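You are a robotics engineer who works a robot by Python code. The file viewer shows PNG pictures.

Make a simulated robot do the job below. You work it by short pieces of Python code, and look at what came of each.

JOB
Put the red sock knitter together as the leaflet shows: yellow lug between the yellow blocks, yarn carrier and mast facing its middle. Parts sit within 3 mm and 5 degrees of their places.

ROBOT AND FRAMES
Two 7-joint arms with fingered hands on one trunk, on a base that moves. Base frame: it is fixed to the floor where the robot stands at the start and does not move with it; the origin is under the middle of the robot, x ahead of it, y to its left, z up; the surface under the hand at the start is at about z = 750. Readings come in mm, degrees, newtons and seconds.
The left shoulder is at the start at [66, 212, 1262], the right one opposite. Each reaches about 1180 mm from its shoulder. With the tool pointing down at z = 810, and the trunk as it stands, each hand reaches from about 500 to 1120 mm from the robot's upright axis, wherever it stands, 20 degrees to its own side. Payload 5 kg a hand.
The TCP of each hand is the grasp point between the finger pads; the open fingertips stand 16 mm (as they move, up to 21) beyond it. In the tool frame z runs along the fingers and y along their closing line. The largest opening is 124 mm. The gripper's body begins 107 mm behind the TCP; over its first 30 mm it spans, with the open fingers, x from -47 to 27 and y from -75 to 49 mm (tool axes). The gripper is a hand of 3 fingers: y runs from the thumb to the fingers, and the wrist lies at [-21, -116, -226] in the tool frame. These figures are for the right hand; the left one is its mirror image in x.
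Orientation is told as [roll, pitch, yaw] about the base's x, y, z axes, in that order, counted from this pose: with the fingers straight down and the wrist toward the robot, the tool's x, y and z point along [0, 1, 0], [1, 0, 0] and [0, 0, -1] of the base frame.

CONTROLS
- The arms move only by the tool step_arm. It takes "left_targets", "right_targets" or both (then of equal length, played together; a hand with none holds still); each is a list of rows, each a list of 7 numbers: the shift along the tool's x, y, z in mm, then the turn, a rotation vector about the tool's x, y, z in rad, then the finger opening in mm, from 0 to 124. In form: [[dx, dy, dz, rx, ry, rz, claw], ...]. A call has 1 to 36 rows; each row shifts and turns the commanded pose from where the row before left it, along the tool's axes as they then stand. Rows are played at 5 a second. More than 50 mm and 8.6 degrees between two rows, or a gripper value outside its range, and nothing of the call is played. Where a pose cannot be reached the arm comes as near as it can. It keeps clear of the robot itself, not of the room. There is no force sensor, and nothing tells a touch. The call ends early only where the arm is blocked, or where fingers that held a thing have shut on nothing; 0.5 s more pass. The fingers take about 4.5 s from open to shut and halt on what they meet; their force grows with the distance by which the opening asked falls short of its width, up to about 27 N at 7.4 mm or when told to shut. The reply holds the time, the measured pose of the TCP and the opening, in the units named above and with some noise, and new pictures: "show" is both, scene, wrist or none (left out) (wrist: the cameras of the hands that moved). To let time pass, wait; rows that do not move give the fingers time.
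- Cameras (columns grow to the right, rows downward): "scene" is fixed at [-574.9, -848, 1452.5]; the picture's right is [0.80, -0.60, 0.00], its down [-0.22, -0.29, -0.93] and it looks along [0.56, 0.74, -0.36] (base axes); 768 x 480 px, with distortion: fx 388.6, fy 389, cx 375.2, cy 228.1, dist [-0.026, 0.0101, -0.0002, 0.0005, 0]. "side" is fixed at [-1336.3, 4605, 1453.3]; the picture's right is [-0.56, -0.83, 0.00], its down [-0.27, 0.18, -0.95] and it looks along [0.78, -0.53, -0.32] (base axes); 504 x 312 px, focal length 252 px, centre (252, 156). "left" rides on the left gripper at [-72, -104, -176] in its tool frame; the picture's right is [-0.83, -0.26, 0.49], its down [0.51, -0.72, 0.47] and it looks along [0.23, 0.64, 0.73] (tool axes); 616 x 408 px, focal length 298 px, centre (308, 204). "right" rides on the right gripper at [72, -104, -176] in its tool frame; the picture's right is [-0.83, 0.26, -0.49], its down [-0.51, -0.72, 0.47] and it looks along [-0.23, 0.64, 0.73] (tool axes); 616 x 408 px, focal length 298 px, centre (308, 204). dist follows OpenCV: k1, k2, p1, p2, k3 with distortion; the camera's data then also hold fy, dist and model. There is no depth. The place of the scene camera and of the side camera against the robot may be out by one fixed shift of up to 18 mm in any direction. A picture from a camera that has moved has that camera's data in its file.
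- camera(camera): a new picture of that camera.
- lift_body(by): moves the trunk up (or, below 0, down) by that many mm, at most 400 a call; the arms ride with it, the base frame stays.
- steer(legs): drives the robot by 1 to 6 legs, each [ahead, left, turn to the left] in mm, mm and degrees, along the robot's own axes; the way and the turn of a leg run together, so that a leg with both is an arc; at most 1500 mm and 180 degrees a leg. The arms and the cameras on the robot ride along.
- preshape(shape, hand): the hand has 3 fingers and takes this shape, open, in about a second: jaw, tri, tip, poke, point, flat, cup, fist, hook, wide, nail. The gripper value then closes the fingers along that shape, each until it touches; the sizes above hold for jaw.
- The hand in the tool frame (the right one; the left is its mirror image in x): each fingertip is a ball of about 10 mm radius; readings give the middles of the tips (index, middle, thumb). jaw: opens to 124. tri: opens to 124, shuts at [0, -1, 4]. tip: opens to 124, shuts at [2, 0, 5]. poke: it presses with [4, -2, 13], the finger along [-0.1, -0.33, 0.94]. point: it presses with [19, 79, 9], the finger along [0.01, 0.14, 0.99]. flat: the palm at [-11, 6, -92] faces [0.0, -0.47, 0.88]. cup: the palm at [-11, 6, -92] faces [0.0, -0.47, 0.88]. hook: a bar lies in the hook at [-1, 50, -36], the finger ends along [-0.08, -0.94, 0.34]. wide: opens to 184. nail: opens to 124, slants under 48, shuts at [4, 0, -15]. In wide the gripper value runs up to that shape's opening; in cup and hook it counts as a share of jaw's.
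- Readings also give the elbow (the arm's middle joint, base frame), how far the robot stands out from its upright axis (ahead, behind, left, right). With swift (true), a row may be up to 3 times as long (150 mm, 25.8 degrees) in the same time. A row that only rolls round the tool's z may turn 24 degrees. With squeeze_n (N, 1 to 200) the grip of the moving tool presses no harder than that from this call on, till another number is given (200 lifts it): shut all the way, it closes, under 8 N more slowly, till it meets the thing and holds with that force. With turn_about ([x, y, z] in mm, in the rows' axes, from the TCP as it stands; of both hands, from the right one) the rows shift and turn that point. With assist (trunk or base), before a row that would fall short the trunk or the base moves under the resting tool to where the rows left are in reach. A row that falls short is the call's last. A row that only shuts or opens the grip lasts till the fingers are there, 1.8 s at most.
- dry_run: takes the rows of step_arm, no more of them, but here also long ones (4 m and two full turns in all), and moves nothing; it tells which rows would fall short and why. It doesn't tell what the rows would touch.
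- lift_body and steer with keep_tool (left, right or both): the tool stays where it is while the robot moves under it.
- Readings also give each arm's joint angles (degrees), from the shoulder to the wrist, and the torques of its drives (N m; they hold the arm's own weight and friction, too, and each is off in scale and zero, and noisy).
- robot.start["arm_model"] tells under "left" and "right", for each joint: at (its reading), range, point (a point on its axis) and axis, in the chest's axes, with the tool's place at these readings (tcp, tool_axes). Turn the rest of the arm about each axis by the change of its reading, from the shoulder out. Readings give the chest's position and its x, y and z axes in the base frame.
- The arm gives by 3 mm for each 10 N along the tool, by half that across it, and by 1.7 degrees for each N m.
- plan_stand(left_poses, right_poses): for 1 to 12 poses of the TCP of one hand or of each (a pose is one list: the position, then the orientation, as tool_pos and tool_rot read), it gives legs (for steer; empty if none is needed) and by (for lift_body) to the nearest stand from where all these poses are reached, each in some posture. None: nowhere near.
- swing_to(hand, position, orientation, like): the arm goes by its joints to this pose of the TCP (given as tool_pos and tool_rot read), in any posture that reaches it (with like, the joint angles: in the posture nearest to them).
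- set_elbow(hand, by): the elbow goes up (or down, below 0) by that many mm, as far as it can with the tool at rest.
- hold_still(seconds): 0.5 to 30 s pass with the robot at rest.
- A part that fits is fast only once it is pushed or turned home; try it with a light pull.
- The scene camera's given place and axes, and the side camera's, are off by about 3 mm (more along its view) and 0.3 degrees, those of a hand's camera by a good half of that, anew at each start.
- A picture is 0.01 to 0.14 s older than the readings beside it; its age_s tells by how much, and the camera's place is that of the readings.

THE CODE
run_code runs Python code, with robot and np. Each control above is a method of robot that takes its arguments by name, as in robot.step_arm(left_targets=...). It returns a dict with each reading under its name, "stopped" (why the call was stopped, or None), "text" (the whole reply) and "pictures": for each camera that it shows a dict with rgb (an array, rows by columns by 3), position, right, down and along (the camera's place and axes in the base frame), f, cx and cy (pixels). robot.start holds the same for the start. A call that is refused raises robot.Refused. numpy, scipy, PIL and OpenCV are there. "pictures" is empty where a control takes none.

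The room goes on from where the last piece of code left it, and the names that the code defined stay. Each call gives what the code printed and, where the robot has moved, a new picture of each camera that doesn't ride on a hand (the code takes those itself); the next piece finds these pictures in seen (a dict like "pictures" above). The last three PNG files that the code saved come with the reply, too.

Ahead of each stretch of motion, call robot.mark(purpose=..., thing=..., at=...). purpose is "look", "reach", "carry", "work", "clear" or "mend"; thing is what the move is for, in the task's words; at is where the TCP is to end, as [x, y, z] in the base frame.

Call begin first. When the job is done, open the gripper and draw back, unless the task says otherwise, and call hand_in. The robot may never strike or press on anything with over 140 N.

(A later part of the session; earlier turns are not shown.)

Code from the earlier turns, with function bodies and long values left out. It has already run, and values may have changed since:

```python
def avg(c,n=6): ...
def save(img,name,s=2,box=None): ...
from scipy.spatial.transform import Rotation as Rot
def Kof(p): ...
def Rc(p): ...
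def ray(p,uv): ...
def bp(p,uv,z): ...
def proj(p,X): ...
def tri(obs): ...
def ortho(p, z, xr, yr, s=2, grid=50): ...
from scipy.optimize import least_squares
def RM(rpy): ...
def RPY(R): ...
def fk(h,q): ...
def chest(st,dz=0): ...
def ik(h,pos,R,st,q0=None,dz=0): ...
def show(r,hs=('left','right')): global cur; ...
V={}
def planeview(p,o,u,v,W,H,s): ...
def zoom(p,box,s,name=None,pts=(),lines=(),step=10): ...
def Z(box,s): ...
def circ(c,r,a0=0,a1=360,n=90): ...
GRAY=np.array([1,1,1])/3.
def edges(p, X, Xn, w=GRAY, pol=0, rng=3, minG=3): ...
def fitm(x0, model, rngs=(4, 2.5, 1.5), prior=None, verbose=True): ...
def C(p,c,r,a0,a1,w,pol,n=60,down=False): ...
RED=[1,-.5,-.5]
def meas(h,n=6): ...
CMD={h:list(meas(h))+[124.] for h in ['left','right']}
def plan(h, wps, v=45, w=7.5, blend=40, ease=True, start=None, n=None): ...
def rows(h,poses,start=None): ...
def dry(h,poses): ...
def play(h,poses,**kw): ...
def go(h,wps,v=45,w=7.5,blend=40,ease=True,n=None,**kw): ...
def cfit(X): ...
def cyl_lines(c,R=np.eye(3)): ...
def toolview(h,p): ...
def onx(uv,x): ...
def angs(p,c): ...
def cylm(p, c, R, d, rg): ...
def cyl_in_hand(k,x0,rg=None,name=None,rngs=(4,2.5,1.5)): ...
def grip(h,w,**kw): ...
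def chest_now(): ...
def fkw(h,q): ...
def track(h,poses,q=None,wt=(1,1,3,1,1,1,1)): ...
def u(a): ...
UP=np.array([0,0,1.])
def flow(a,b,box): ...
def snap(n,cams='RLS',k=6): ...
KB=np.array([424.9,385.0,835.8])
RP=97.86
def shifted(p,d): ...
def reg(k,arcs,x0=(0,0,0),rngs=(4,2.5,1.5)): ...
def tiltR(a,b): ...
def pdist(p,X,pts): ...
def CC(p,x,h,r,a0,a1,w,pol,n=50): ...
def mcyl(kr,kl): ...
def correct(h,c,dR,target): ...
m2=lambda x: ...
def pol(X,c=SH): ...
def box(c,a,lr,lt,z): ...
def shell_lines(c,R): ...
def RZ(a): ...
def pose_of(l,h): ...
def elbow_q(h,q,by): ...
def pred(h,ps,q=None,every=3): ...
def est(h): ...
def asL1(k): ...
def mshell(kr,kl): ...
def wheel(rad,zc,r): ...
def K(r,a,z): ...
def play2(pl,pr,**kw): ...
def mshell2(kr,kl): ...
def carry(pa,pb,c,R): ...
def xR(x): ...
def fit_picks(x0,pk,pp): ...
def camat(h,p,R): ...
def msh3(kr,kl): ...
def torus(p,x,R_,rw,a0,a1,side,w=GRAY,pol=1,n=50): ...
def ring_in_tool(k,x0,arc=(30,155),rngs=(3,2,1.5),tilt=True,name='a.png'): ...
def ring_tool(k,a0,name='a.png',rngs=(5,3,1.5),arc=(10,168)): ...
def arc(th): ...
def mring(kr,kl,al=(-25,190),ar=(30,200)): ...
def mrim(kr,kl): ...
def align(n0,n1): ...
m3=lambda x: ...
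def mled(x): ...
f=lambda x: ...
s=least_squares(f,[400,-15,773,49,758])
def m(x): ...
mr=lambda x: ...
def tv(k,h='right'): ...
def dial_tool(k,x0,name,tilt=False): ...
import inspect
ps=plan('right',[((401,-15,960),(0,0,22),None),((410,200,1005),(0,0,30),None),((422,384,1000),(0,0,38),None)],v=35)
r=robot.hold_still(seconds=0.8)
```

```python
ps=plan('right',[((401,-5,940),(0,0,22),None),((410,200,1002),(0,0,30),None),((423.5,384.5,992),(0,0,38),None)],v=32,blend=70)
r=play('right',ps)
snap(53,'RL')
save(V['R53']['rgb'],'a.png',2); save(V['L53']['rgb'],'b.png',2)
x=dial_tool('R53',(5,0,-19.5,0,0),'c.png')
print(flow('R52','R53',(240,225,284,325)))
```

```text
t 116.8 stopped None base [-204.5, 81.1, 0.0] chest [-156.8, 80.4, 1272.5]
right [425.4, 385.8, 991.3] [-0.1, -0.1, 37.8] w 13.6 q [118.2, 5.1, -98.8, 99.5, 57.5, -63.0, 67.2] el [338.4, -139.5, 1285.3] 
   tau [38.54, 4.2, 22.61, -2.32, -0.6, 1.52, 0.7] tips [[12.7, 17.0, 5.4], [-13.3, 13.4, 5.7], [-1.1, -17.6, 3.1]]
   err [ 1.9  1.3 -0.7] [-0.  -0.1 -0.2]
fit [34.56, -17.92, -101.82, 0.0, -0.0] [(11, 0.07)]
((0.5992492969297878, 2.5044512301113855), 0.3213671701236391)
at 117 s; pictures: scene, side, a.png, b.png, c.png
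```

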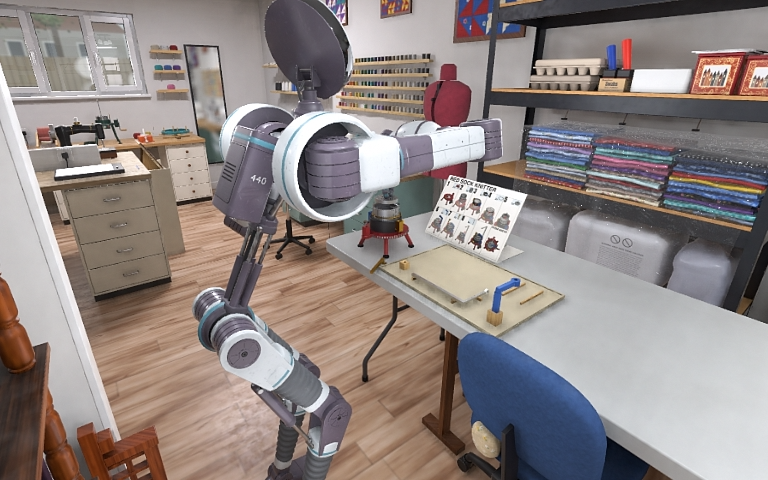

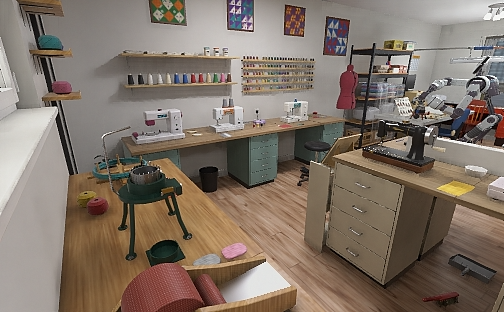

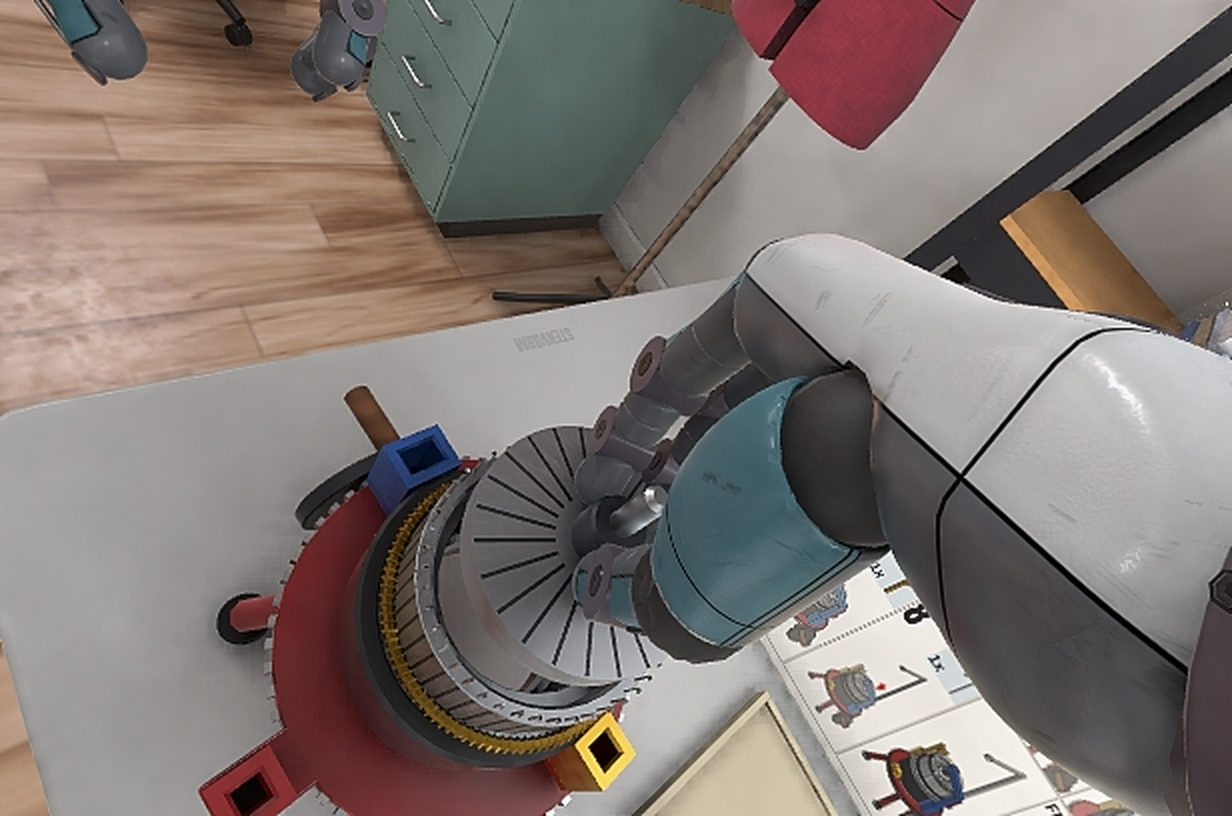

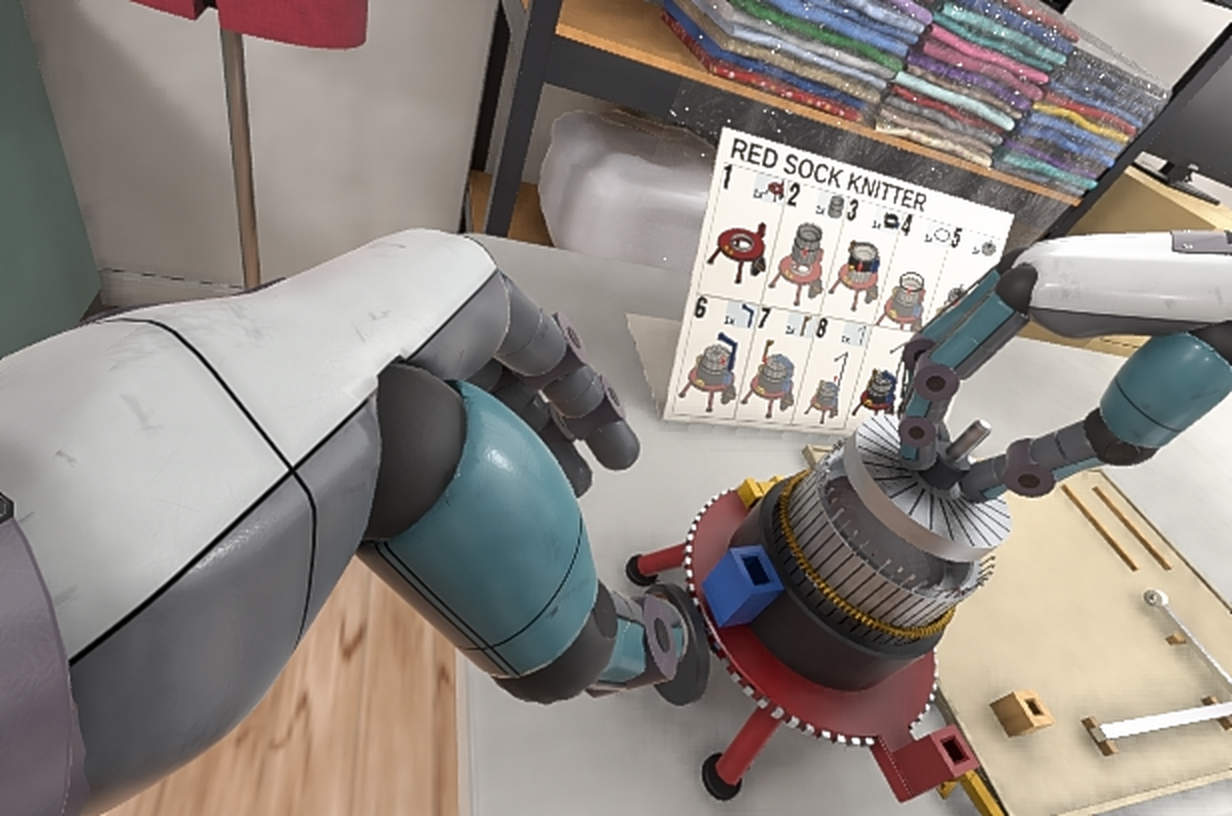

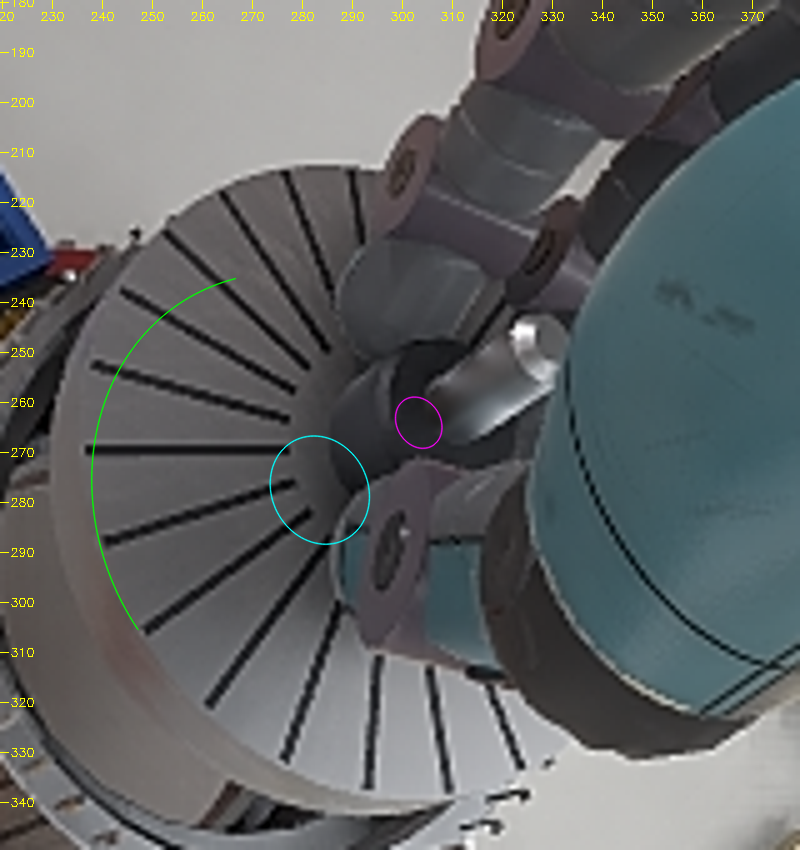

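```python
print(reg('R53',[(115,170),(205,250)],x0=(-1,1,2)), reg('L53',[(20,80),(115,170),(200,225)],x0=(0,0,2)))
c0=np.array([425,386,973.])
L=[circ(c0,49.2),circ(c0-14*UP,49.2),circ((424,385.5,935.2),56.6),circ((424,385.5,935.2),51)]
zoom(V['R53r'],(190,195,350,385),6,'a.png',lines=L)
zoom(V['L53r'],(380,190,530,330),7,'b.png',lines=L)
zoom(V['L53r'],(400,195,520,310),9,'c.png')
```

```text
fit [0.94, 1.51, 0.85] [(40, 0.13), (0, None)]
fit [-0.47, -0.39, 1.23] [(39, 0.14), (40, 0.25), (40, 0.13)]
[0.9 1.5 0.8] [-0.5 -0.4  1.2]
at 117 s; pictures: a.png, b.png, c.png
```

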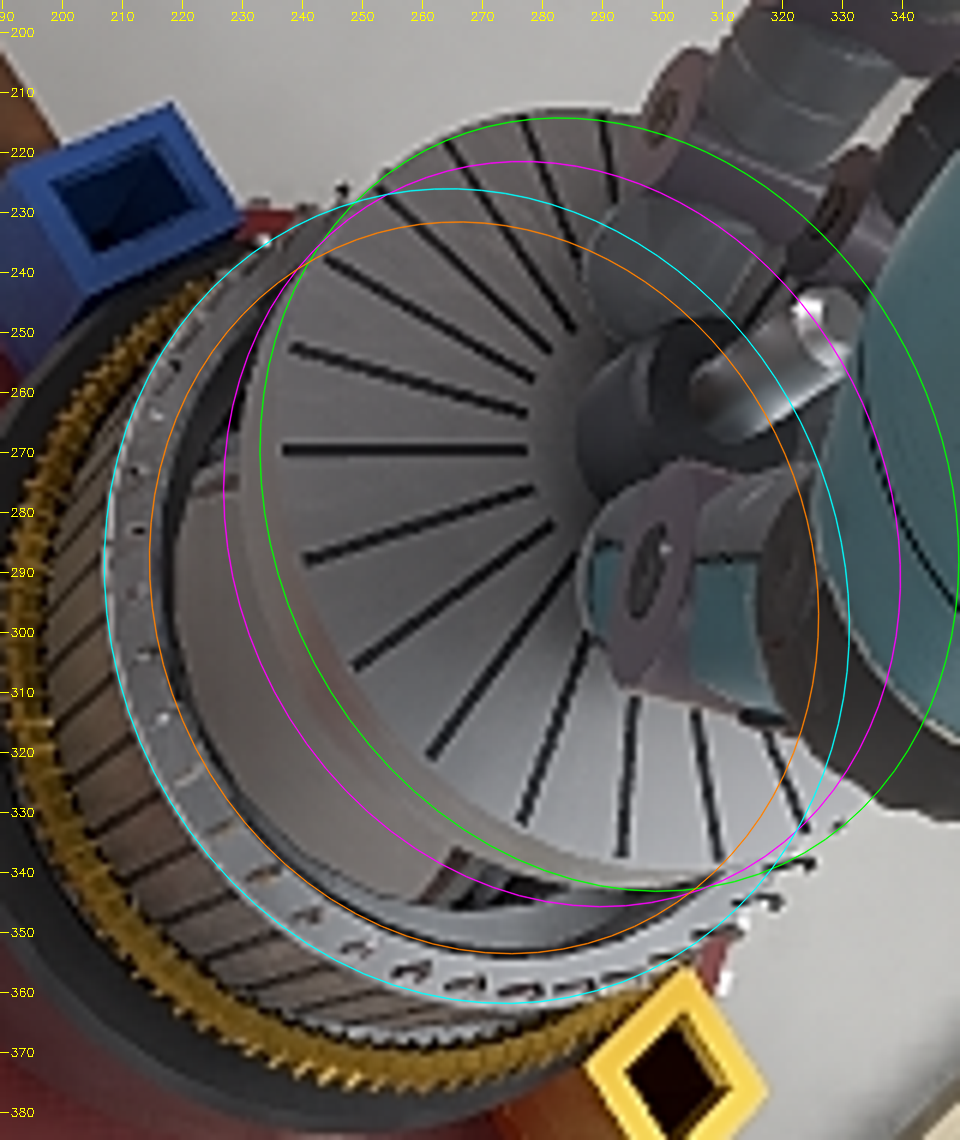

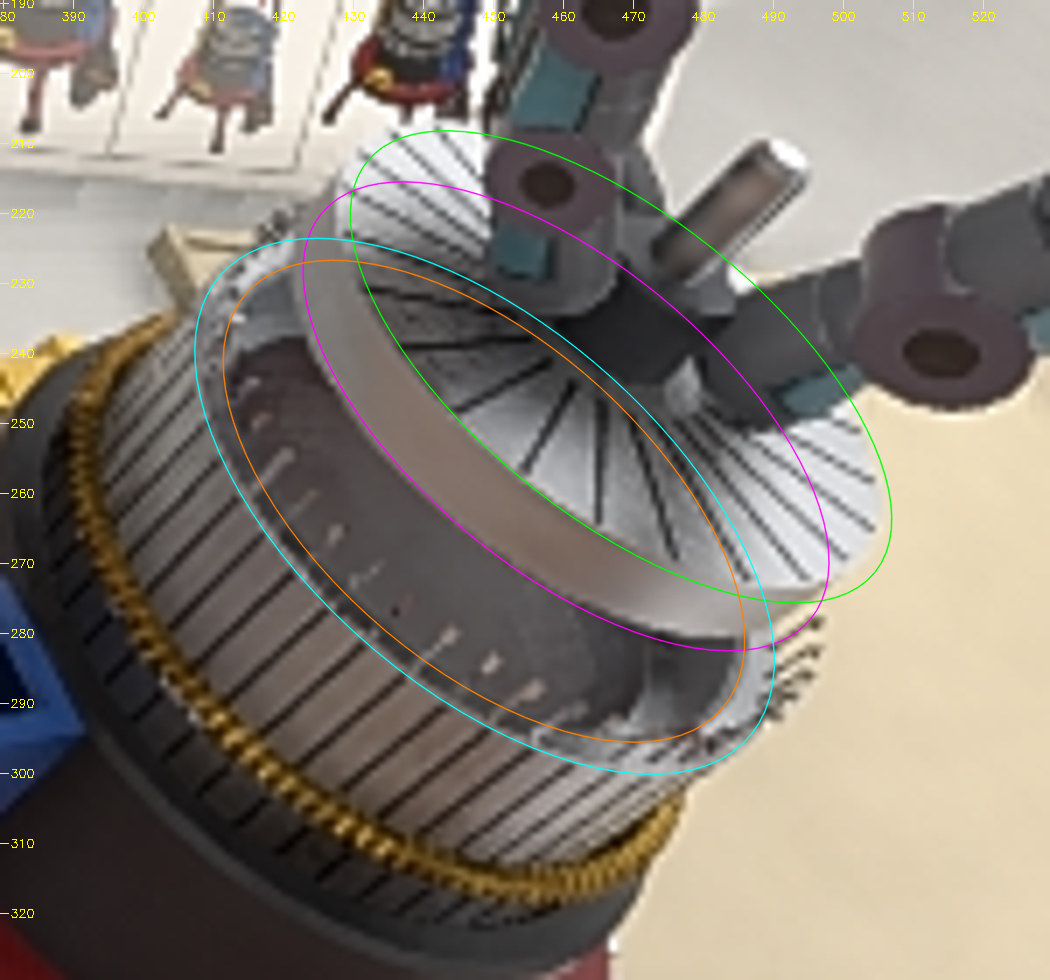

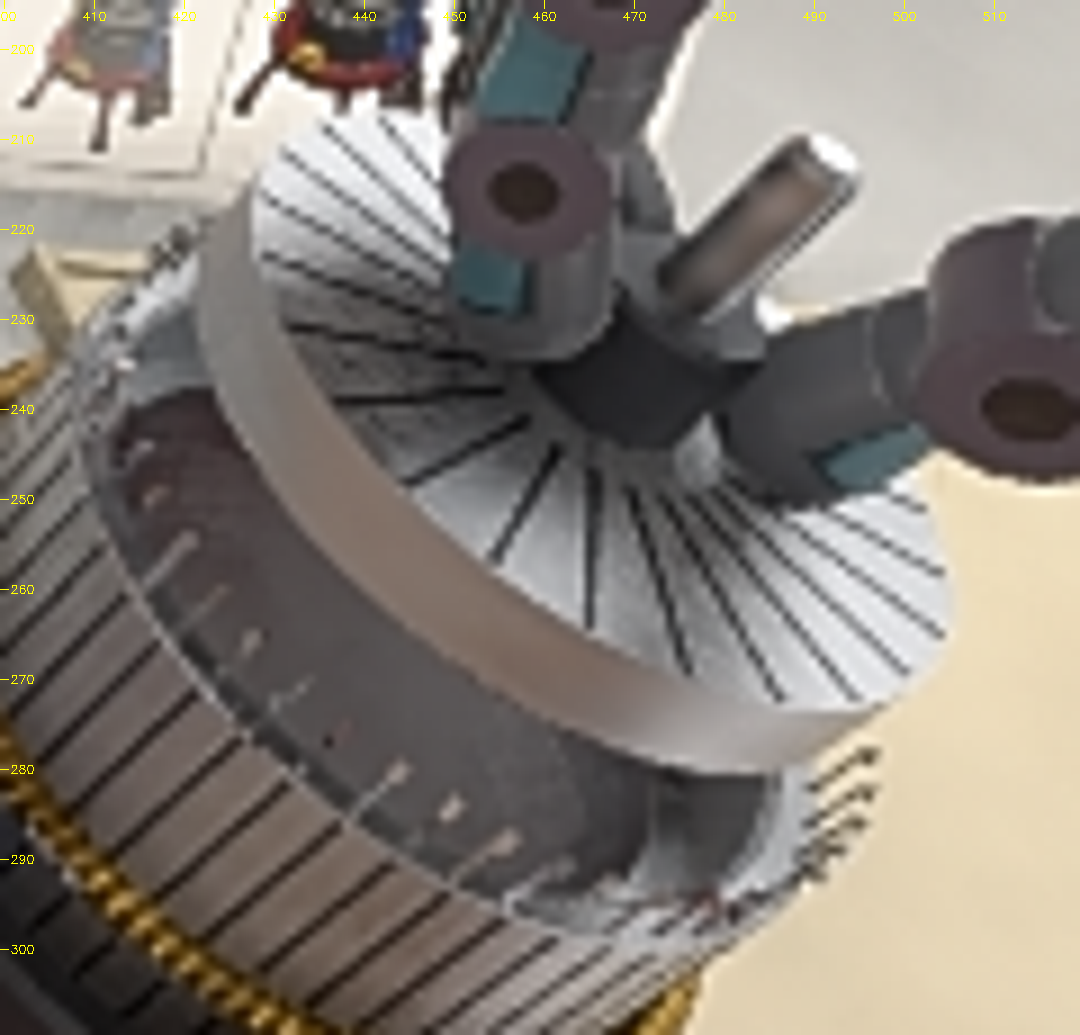

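```python
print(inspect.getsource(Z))
zr=Z((190,195),6); zl=Z((400,195),9)
pr_=np.array([zr(*a) for a in [(603,115),(523,118),(447,142),(378,188),(322,258),(291,347),(283,451),(303,560),(353,667),(428,758),(522,826),(622,857),(719,857),(806,830)]])
pl_=np.array([zl(*a) for a in [(381,117),(322,124),(282,150),(262,193),(262,254),(287,325),(333,403),(405,485),(493,562),(590,628),(690,675),(782,701),(858,700),(912,675),(944,637),(944,576),(927,508)]])
def dpts(x,ph,n): 
    a=np.radians(ph+15*np.arange(n)); return np.c_[x[5]*np.cos(a),x[5]*np.sin(a),0*a]@tiltR(*x[3:5]).T+x[:3]
for k,pp in (('R53r',pr_),('L53r',pl_)): print([np.round(pol(b,c0),0) for b in bp(V[k],pp,974)])
def f(x):
    top=x[:3]+tiltR(*x[3:5])@(UP*x[8])
    return np.r_[(proj(V['R53r'],dpts(x,x[6],len(pr_)))-pr_).ravel(),(proj(V['L53r'],dpts(x,x[7],len(pl_)))-pl_).ravel(),proj(V['R53r'],top)-zr(830,322),proj(V['L53r'],top)-zl(832,160)]
a0=pol(bp(V['R53r'],pr_[0],974),c0)[1];a1=pol(bp(V['L53r'],pl_[0],974),c0)[1]
s=least_squares(f,np.r_[c0,0,0,48,a0,a1,43]); np.set_printoptions(precision=2,suppress=True); print(s.x,np.std(s.fun)); xd=s.x
xr=fitm((424,385.5,935.2,56.6),mrim('R53r','L53r'))
```

```text
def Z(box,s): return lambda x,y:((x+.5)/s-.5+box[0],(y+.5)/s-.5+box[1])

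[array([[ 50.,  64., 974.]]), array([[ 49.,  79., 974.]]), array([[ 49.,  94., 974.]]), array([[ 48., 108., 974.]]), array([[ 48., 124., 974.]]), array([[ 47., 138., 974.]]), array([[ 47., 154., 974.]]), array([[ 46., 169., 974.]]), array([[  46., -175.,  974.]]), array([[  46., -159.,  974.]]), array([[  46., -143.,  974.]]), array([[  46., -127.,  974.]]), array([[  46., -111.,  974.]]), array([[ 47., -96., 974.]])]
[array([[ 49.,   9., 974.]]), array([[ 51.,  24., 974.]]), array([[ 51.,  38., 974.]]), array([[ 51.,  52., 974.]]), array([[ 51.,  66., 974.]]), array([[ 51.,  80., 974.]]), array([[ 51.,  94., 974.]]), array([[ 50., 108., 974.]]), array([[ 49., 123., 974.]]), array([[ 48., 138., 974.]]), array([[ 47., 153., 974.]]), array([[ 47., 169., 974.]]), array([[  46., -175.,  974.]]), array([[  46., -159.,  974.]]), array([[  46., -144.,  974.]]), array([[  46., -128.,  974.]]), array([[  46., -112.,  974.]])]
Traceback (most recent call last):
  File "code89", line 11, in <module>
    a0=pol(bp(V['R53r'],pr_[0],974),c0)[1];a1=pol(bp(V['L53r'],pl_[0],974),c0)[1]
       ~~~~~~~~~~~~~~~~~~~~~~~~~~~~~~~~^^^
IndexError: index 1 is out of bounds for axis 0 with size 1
at 117 s; pictures: none, as the robot has not moved
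```

```python
s=least_squares(f,np.r_[c0,0,0,48,64,4,43]); np.set_printoptions(precision=2,suppress=True); print(s.x,np.std(s.fun)); xd=s.x
xr=fitm((424,385.5,935.2,56.6),mrim('R53r','L53r'))
# per-camera dial fits
for k,pp,ph,tp in (('R53r',pr_,xd[6],zr(830,322)),('L53r',pl_,xd[7],zl(832,160))):
    def g(y):
        x=np.r_[y[:5],xd[5]]; top=x[:3]+tiltR(*x[3:5])@(UP*xd[8])
        return np.r_[(proj(V[k],dpts(x,y[5],len(pp)))-pp).ravel(),proj(V[k],top)-tp]
    s2=least_squares(g,np.r_[xd[:5],ph]); print(k,s2.x,np.std(s2.fun))
def dl(x): return [circ((0,0,0),49.2)@tiltR(*x[3:5]).T+x[:3],circ((0,0,-14),49.2)@tiltR(*x[3:5]).T+x[:3]]
L=dl(xd)+[circ(xr[:3],xr[3]),circ(xr[:3],50.5),circ(KB,RP)]
zoom(V['R53r'],(130,195,350,405),5,'a.png',lines=L)
zoom(V['L53r'],(380,190,530,330),7,'b.png',lines=L)
```

```text
[427.52 386.93 973.4   -0.83   0.25  48.44  65.95   6.03  42.57] 0.22468571268430662
fit [425.07, 385.13, 934.59, 57.78] [(14, 0.63), (49, 0.13), (32, 0.26), (13, 0.11)]
R53r [427.53 386.88 973.66  -1.23  -0.26  65.82] 0.2358741589733428
L53r [427.3  387.31 973.49  -0.43   0.51   5.99] 0.14624841645634296
at 117 s; pictures: a.png, b.png
```

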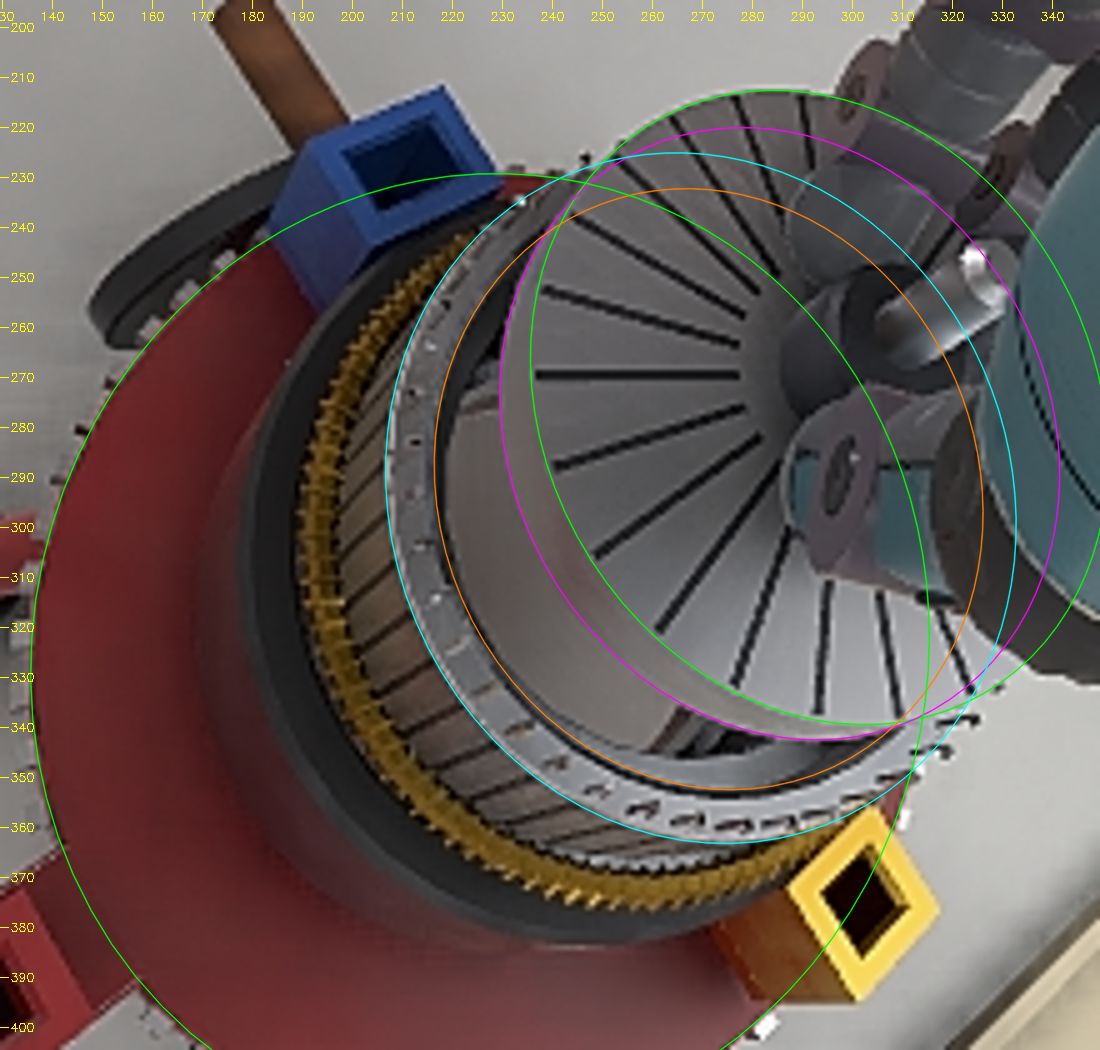

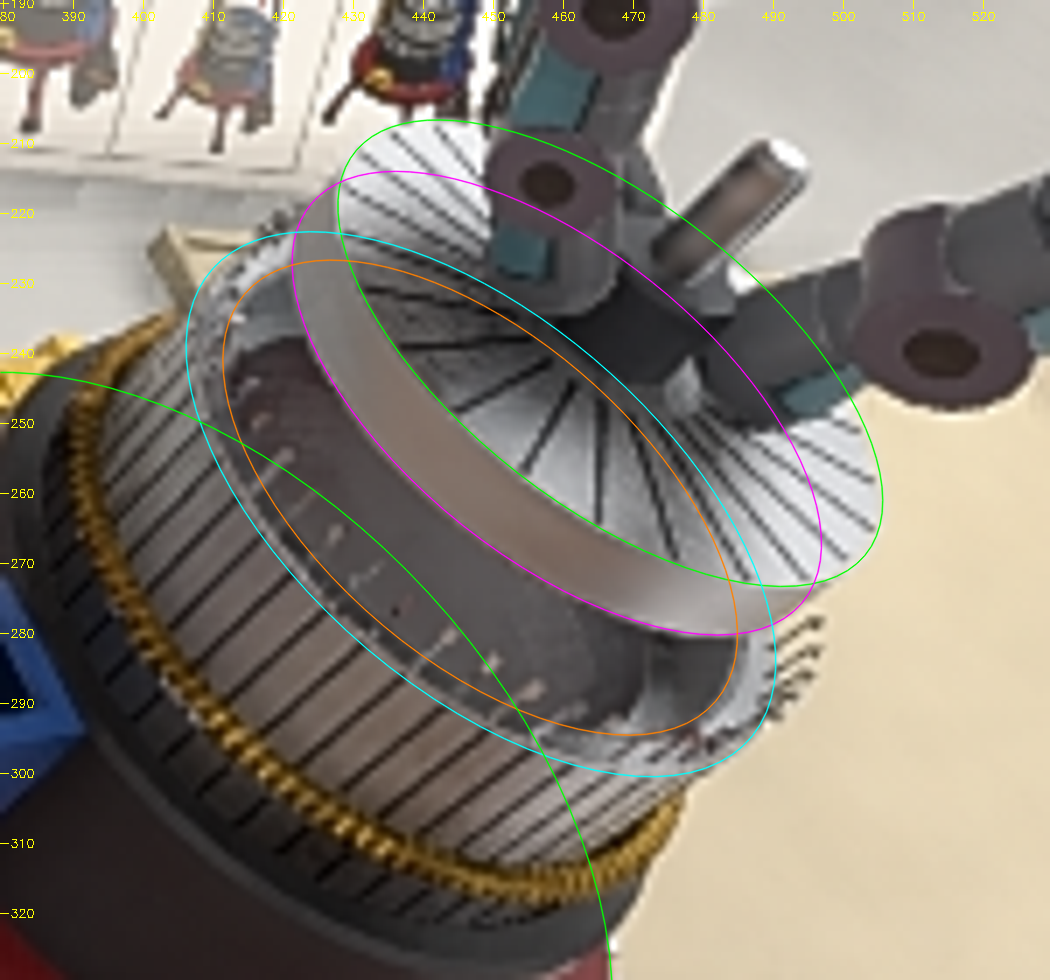

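```python
p,R,w=correct('right',xd[:3],tiltR(0.6,-0.2),(425.3,386.0,952.5))
print(p-CMD['right'][0])
r=go('right',[(p+[0,0,14],R,None),(p,R,None)],v=8,blend=8)
def dialfit(n,x0,show_=True):
    snap(n,'RL'); kr,kl='R%d'%n,'L%d'%n
    reg(kl,[(20,80),(115,170),(200,225)],x0=(0,0,1.5))
    return kr,kl
kr,kl=dialfit(54,None)
def reg2(k,x0=(0,0,0)):
    m=lambda x:[C(V[k],KB+x,RP,115,170,RED,-1,40),C(V[k],np.array([424.2,385.4,935.2])+x,56.8,125,215,GRAY,-1,40)]
    x=fitm(x0,m,(3,2,1.5),prior=lambda x:(x-[0,1,1.5])*0.3); V[k+'r']=shifted(V[k],-x); return x
reg2('R53',(1,1.5,1)); reg2(kr,(1,1.5,1))
c,Rd=carry(V['R53r'],V[kr+'r'],xd[:3],tiltR(*xd[3:5])); x1=np.r_[c,np.degrees(Rot.from_matrix(Rd).as_rotvec()[:2])]; print('carry',x1)
L=dl(x1)+[circ((424.2,385.4,935.2),56.8),circ((424.2,385.4,935.2),50.5)]
zoom(V[kr+'r'],(190,195,350,385),6,'a.png',lines=L)
zoom(V[kl+'r'],(380,190,530,330),7,'b.png',lines=L)
zoom(V[kl+'r'],(390,200,510,315),9,'c.png')
```

```text
[ -2.28  -1.13 -20.94]
t 118.1 stopped None base [-204.5, 81.1, 0.0] chest [-156.2, 80.0, 1272.7]
right [420.1, 385.3, 971.3] [0.1, -0.5, 37.8] w 13.2 q [116.7, 5.3, -100.0, 100.1, 54.8, -62.2, 68.8] el [340.3, -142.3, 1272.4] 
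   tau [38.96, 3.85, 20.13, 0.34, -0.53, 1.25, 0.55] tips [[12.1, 17.5, 4.3], [-13.3, 13.4, 5.7], [-0.8, -19.0, 4.4]]
   err [-1.12  1.93  0.24] [-0.21 -0.13 -0.2 ]
fit [-0.43, -0.29, 1.4] [(40, 0.13), (40, 0.13), (40, 0.13)]
fit [0.91, 1.51, -0.07] [(40, 0.13), (40, 0.13)]
fit [-0.23, 1.95, -0.06] [(40, 0.25), (40, 0.15)]
carry [423.61 386.07 951.51  -0.37  -0.04]
at 118 s; pictures: scene, side, a.png, b.png, c.png
```

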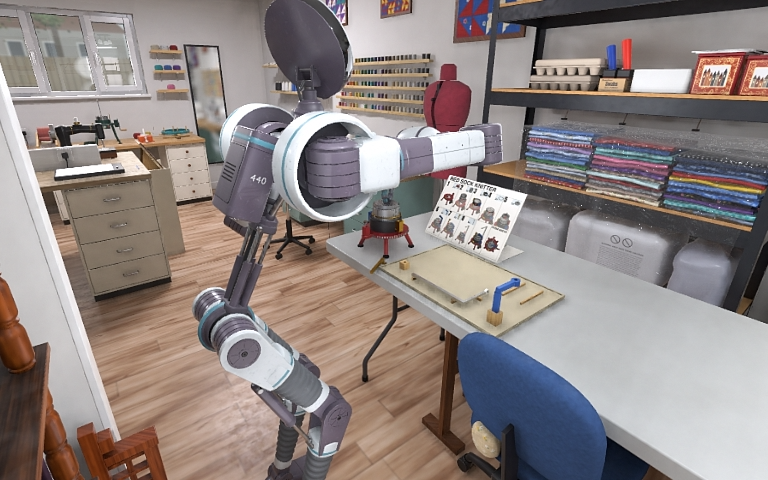

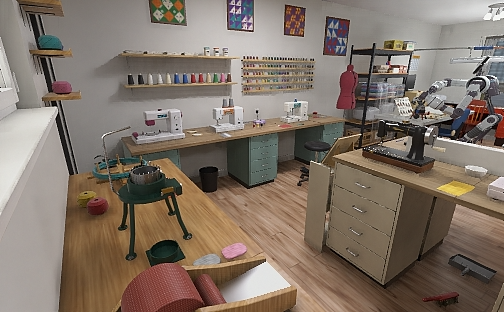

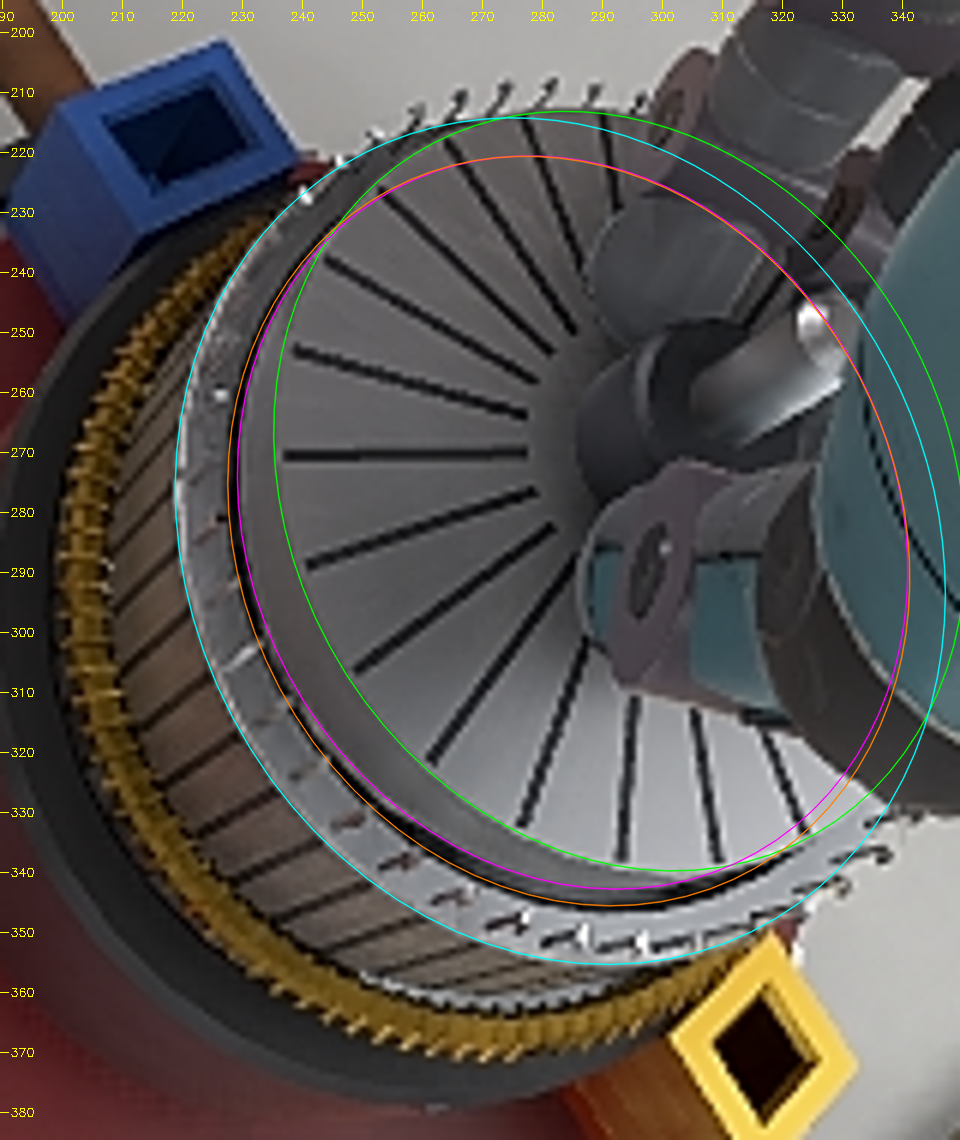

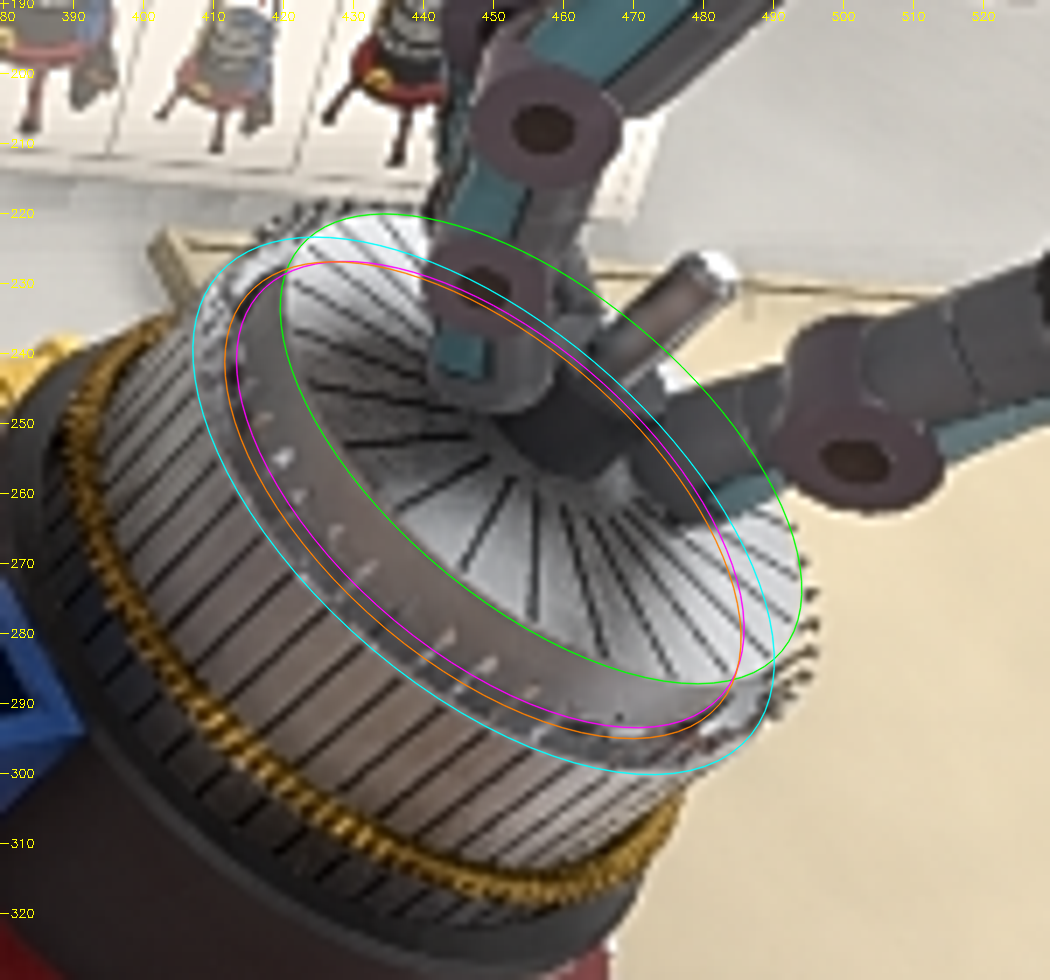

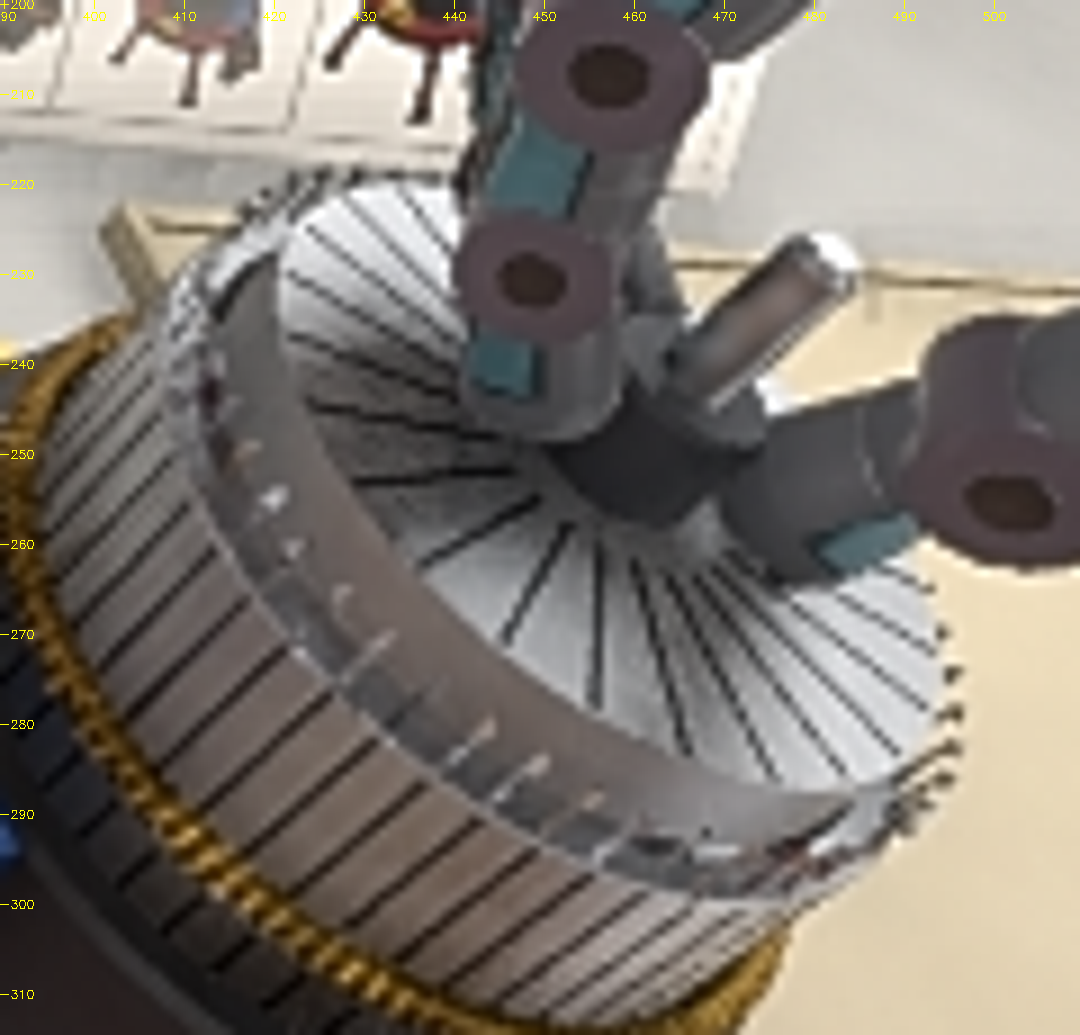

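```python
p=CMD['right'][0]
r=go('right',[(p+[0.6,-0.8,-2],None,None),(p+[0.7,-0.9,-21.5],None,None)],v=4.5,blend=2)
kr,kl=dialfit(55,None); reg2(kr,(0,1.5,0))
c,Rd=carry(V['R53r'],V[kr+'r'],xd[:3],tiltR(*xd[3:5])); x1=np.r_[c,np.degrees(Rot.from_matrix(Rd).as_rotvec()[:2])]; print('carry',x1)
L=dl(x1)[:1]+[circ((424.2,385.4,935.2),56.8)]
zoom(V[kr+'r'],(190,185,360,375),6,'a.png',lines=L)
zoom(V[kl+'r'],(380,190,530,330),7,'b.png',lines=L)
```

```text
t 119.6 stopped None base [-204.5, 81.1, 0.0] chest [-158.8, 79.1, 1272.6]
right [422.0, 385.3, 954.2] [0.1, -0.5, 37.8] w 13.5 q [115.3, 5.1, -100.6, 99.5, 53.3, -61.7, 68.9] el [340.0, -142.1, 1261.4] 
   tau [34.1, 3.7, 17.49, -0.42, 0.21, 1.22, 0.61] tips [[12.1, 17.5, 4.3], [-13.3, 13.4, 5.7], [-0.8, -19.0, 4.4]]
   err [0.08 2.83 4.64] [-0.21 -0.13 -0.2 ]
fit [-0.54, -0.19, 1.55] [(40, 0.13), (40, 0.19), (40, 0.14)]
fit [0.09, 1.61, 1.58] [(40, 0.24), (40, 0.14)]
carry [425.07 385.95 934.87  -0.4    0.01]
at 120 s; pictures: scene, side, a.png, b.png
```

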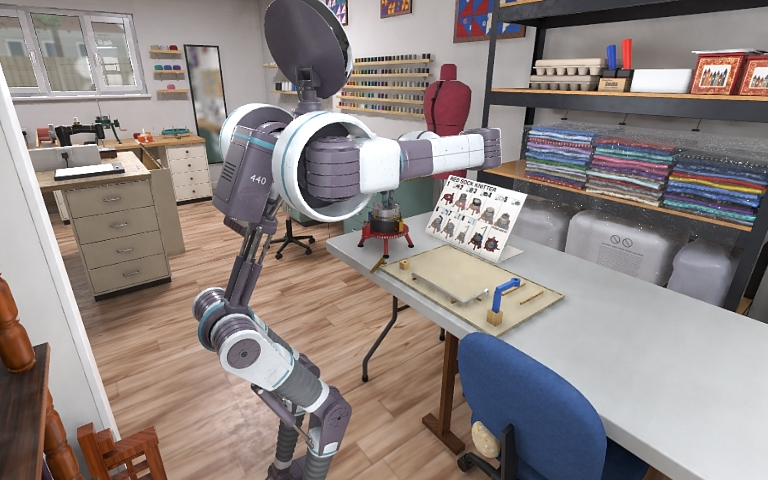

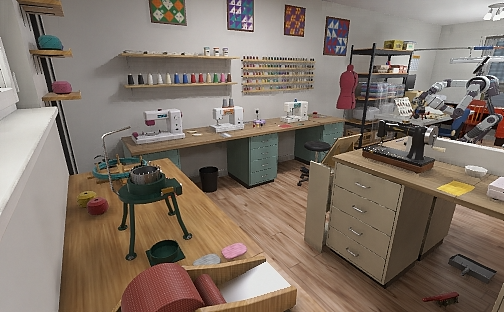

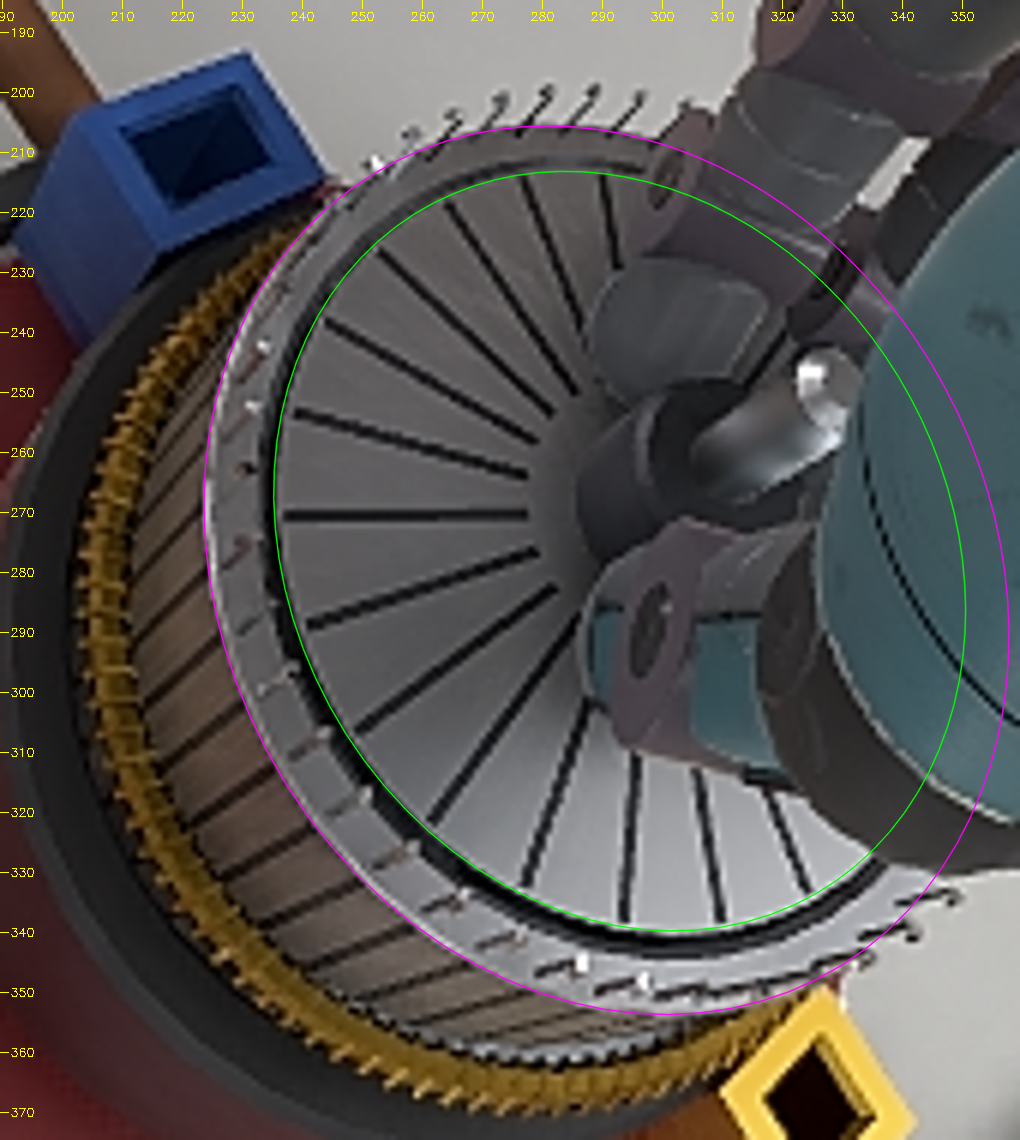

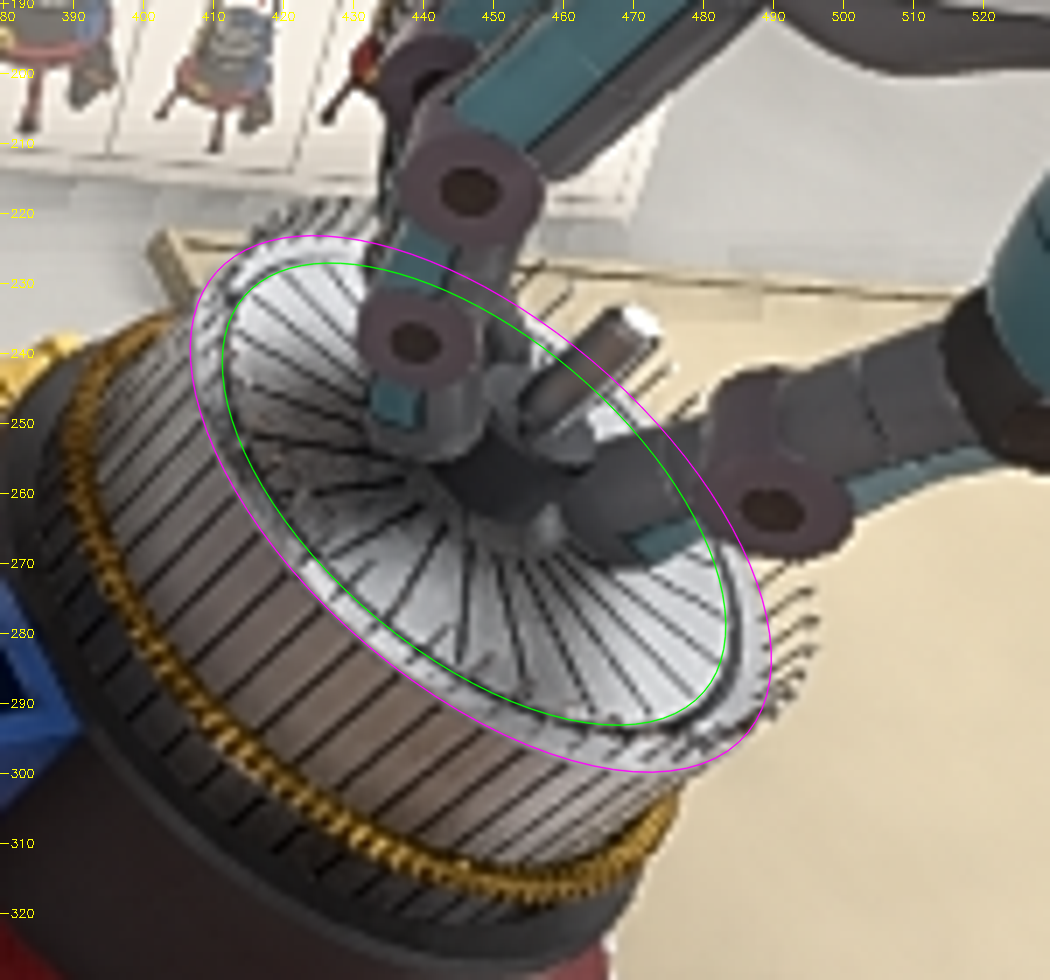

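```python
robot.mark(purpose='work',thing='ribber dial',at=[421,382,947])
p=CMD['right'][0]
r=go('right',[(p+[-0.5,-0.7,-3],None,None)],v=4.5)
kr,kl=dialfit(56,None); reg2(kr,(0,1.5,1))
print(flow('L55','L56',(412,226,484,294)),flow('L55','L56',(340,270,400,340)),flow('R55','R56',(240,225,284,325)),flow('R55','R56',(190,190,240,240)))
c,Rd=carry(V['R53r'],V[kr+'r'],xd[:3],tiltR(*xd[3:5])); x1=np.r_[c,np.degrees(Rot.from_matrix(Rd).as_rotvec()[:2])]; print('carry',x1)
L=dl(x1)[:1]+[circ((424.2,385.4,935.2),56.8)]
zoom(V[kl+'r'],(380,190,530,330),7,'b.png',lines=L)
print([k for k in V])
```

```text
t 120.1 stopped None base [-204.5, 81.1, 0.0] chest [-159.3, 78.9, 1272.7]
right [421.8, 385.1, 954.1] [0.1, -0.5, 37.8] w 13.5 q [115.5, 5.1, -100.9, 99.4, 53.5, -61.4, 69.0] el [340.6, -138.0, 1262.7] 
   tau [31.75, 3.48, 13.97, 0.82, 0.62, 0.77, 0.33] tips [[12.1, 17.5, 4.3], [-13.3, 13.4, 5.7], [-1.3, -17.6, 3.2]]
   err [0.38 3.33 7.54] [-0.21 -0.13 -0.2 ]
fit [-0.14, -1.69, 1.51] [(40, 0.13), (39, 0.25), (40, 0.12)]
fit [-0.05, 1.54, 1.68] [(40, 0.25), (40, 0.13)]
((-0.22682983351037933, -0.21097097566639889), 0.9072543811229258) ((-0.10584410846484005, -0.07815360535730775), 1.0047825870172573) ((0.6263922106372881, -0.43369442315557905), 1.0485125103856887) ((0.12668651889990912, -0.1919276139296251), 0.9855945559273126)
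carry [424.87 385.8  934.68  -0.4    0.05]
['L0', 'R0', 'S0', 'L1', 'R1', 'S1', 'R2', 'S2', 'R3', 'R4', 'R5', 'S5', 'R6', 'R7', 'R8', 'R9', 'R10', 'S10', 'R11', 'R12', 'R13', 'R14', 'R15', 'R16', 'R17', 'L17', 'S17', 'L17r', 'R17r', 'R18', 'L18', 'L18r', 'R18r', 'R19', 'L19', 'L19r', 'R19r', 'R20', 'L20', 'L20r', 'R20r', 'R21', 'L21', 'R22', 'L22', 'S22', 'R23', 'R24', 'R25', 'L25', 'R26', 'L26', 'R27', 'L27', 'S27', 'L27r', 'R27r', 'R28', 'L28', 'S28', 'L28r', 'R28r', 'R29', 'L29', 'R30', 'L30', 'R31', 'L31', 'R31r', 'L30k', 'L31r', 'R32', 'L32', 'R32r', 'L32r', 'R33', 'L33', 'S33', 'R33r', 'L33r', 'R34', 'L34', 'S34', 'R34r', 'L34r', 'R35', 'L35', 'S35', 'R36', 'R37', 'R38', 'R39', 'S39', 'R40', 'S40', 'R41', 'S41', 'R42', 'L42', 'R42r', 'L42r', 'R43', 'L43', 'R43r', 'L43r', 'R44', 'L44', 'R44r', 'L44r', 'R45', 'L45', 'R45r', 'L45r', 'R46', 'L46', 'R46r', 'L46r', 'R47', 'L47', 'R48', 'L48', 'R47r', 'R49', 'R50', 'R51', 'R52', 'R53', 'L53', 'R53r', 'L53r', 'R54', 'L54', 'L54r', 'R54r', 'R55', 'L55', 'L55r', 'R55r', 'R56', 'L56', 'L56r', 'R56r']
at 120 s; pictures: scene, side, b.png
```

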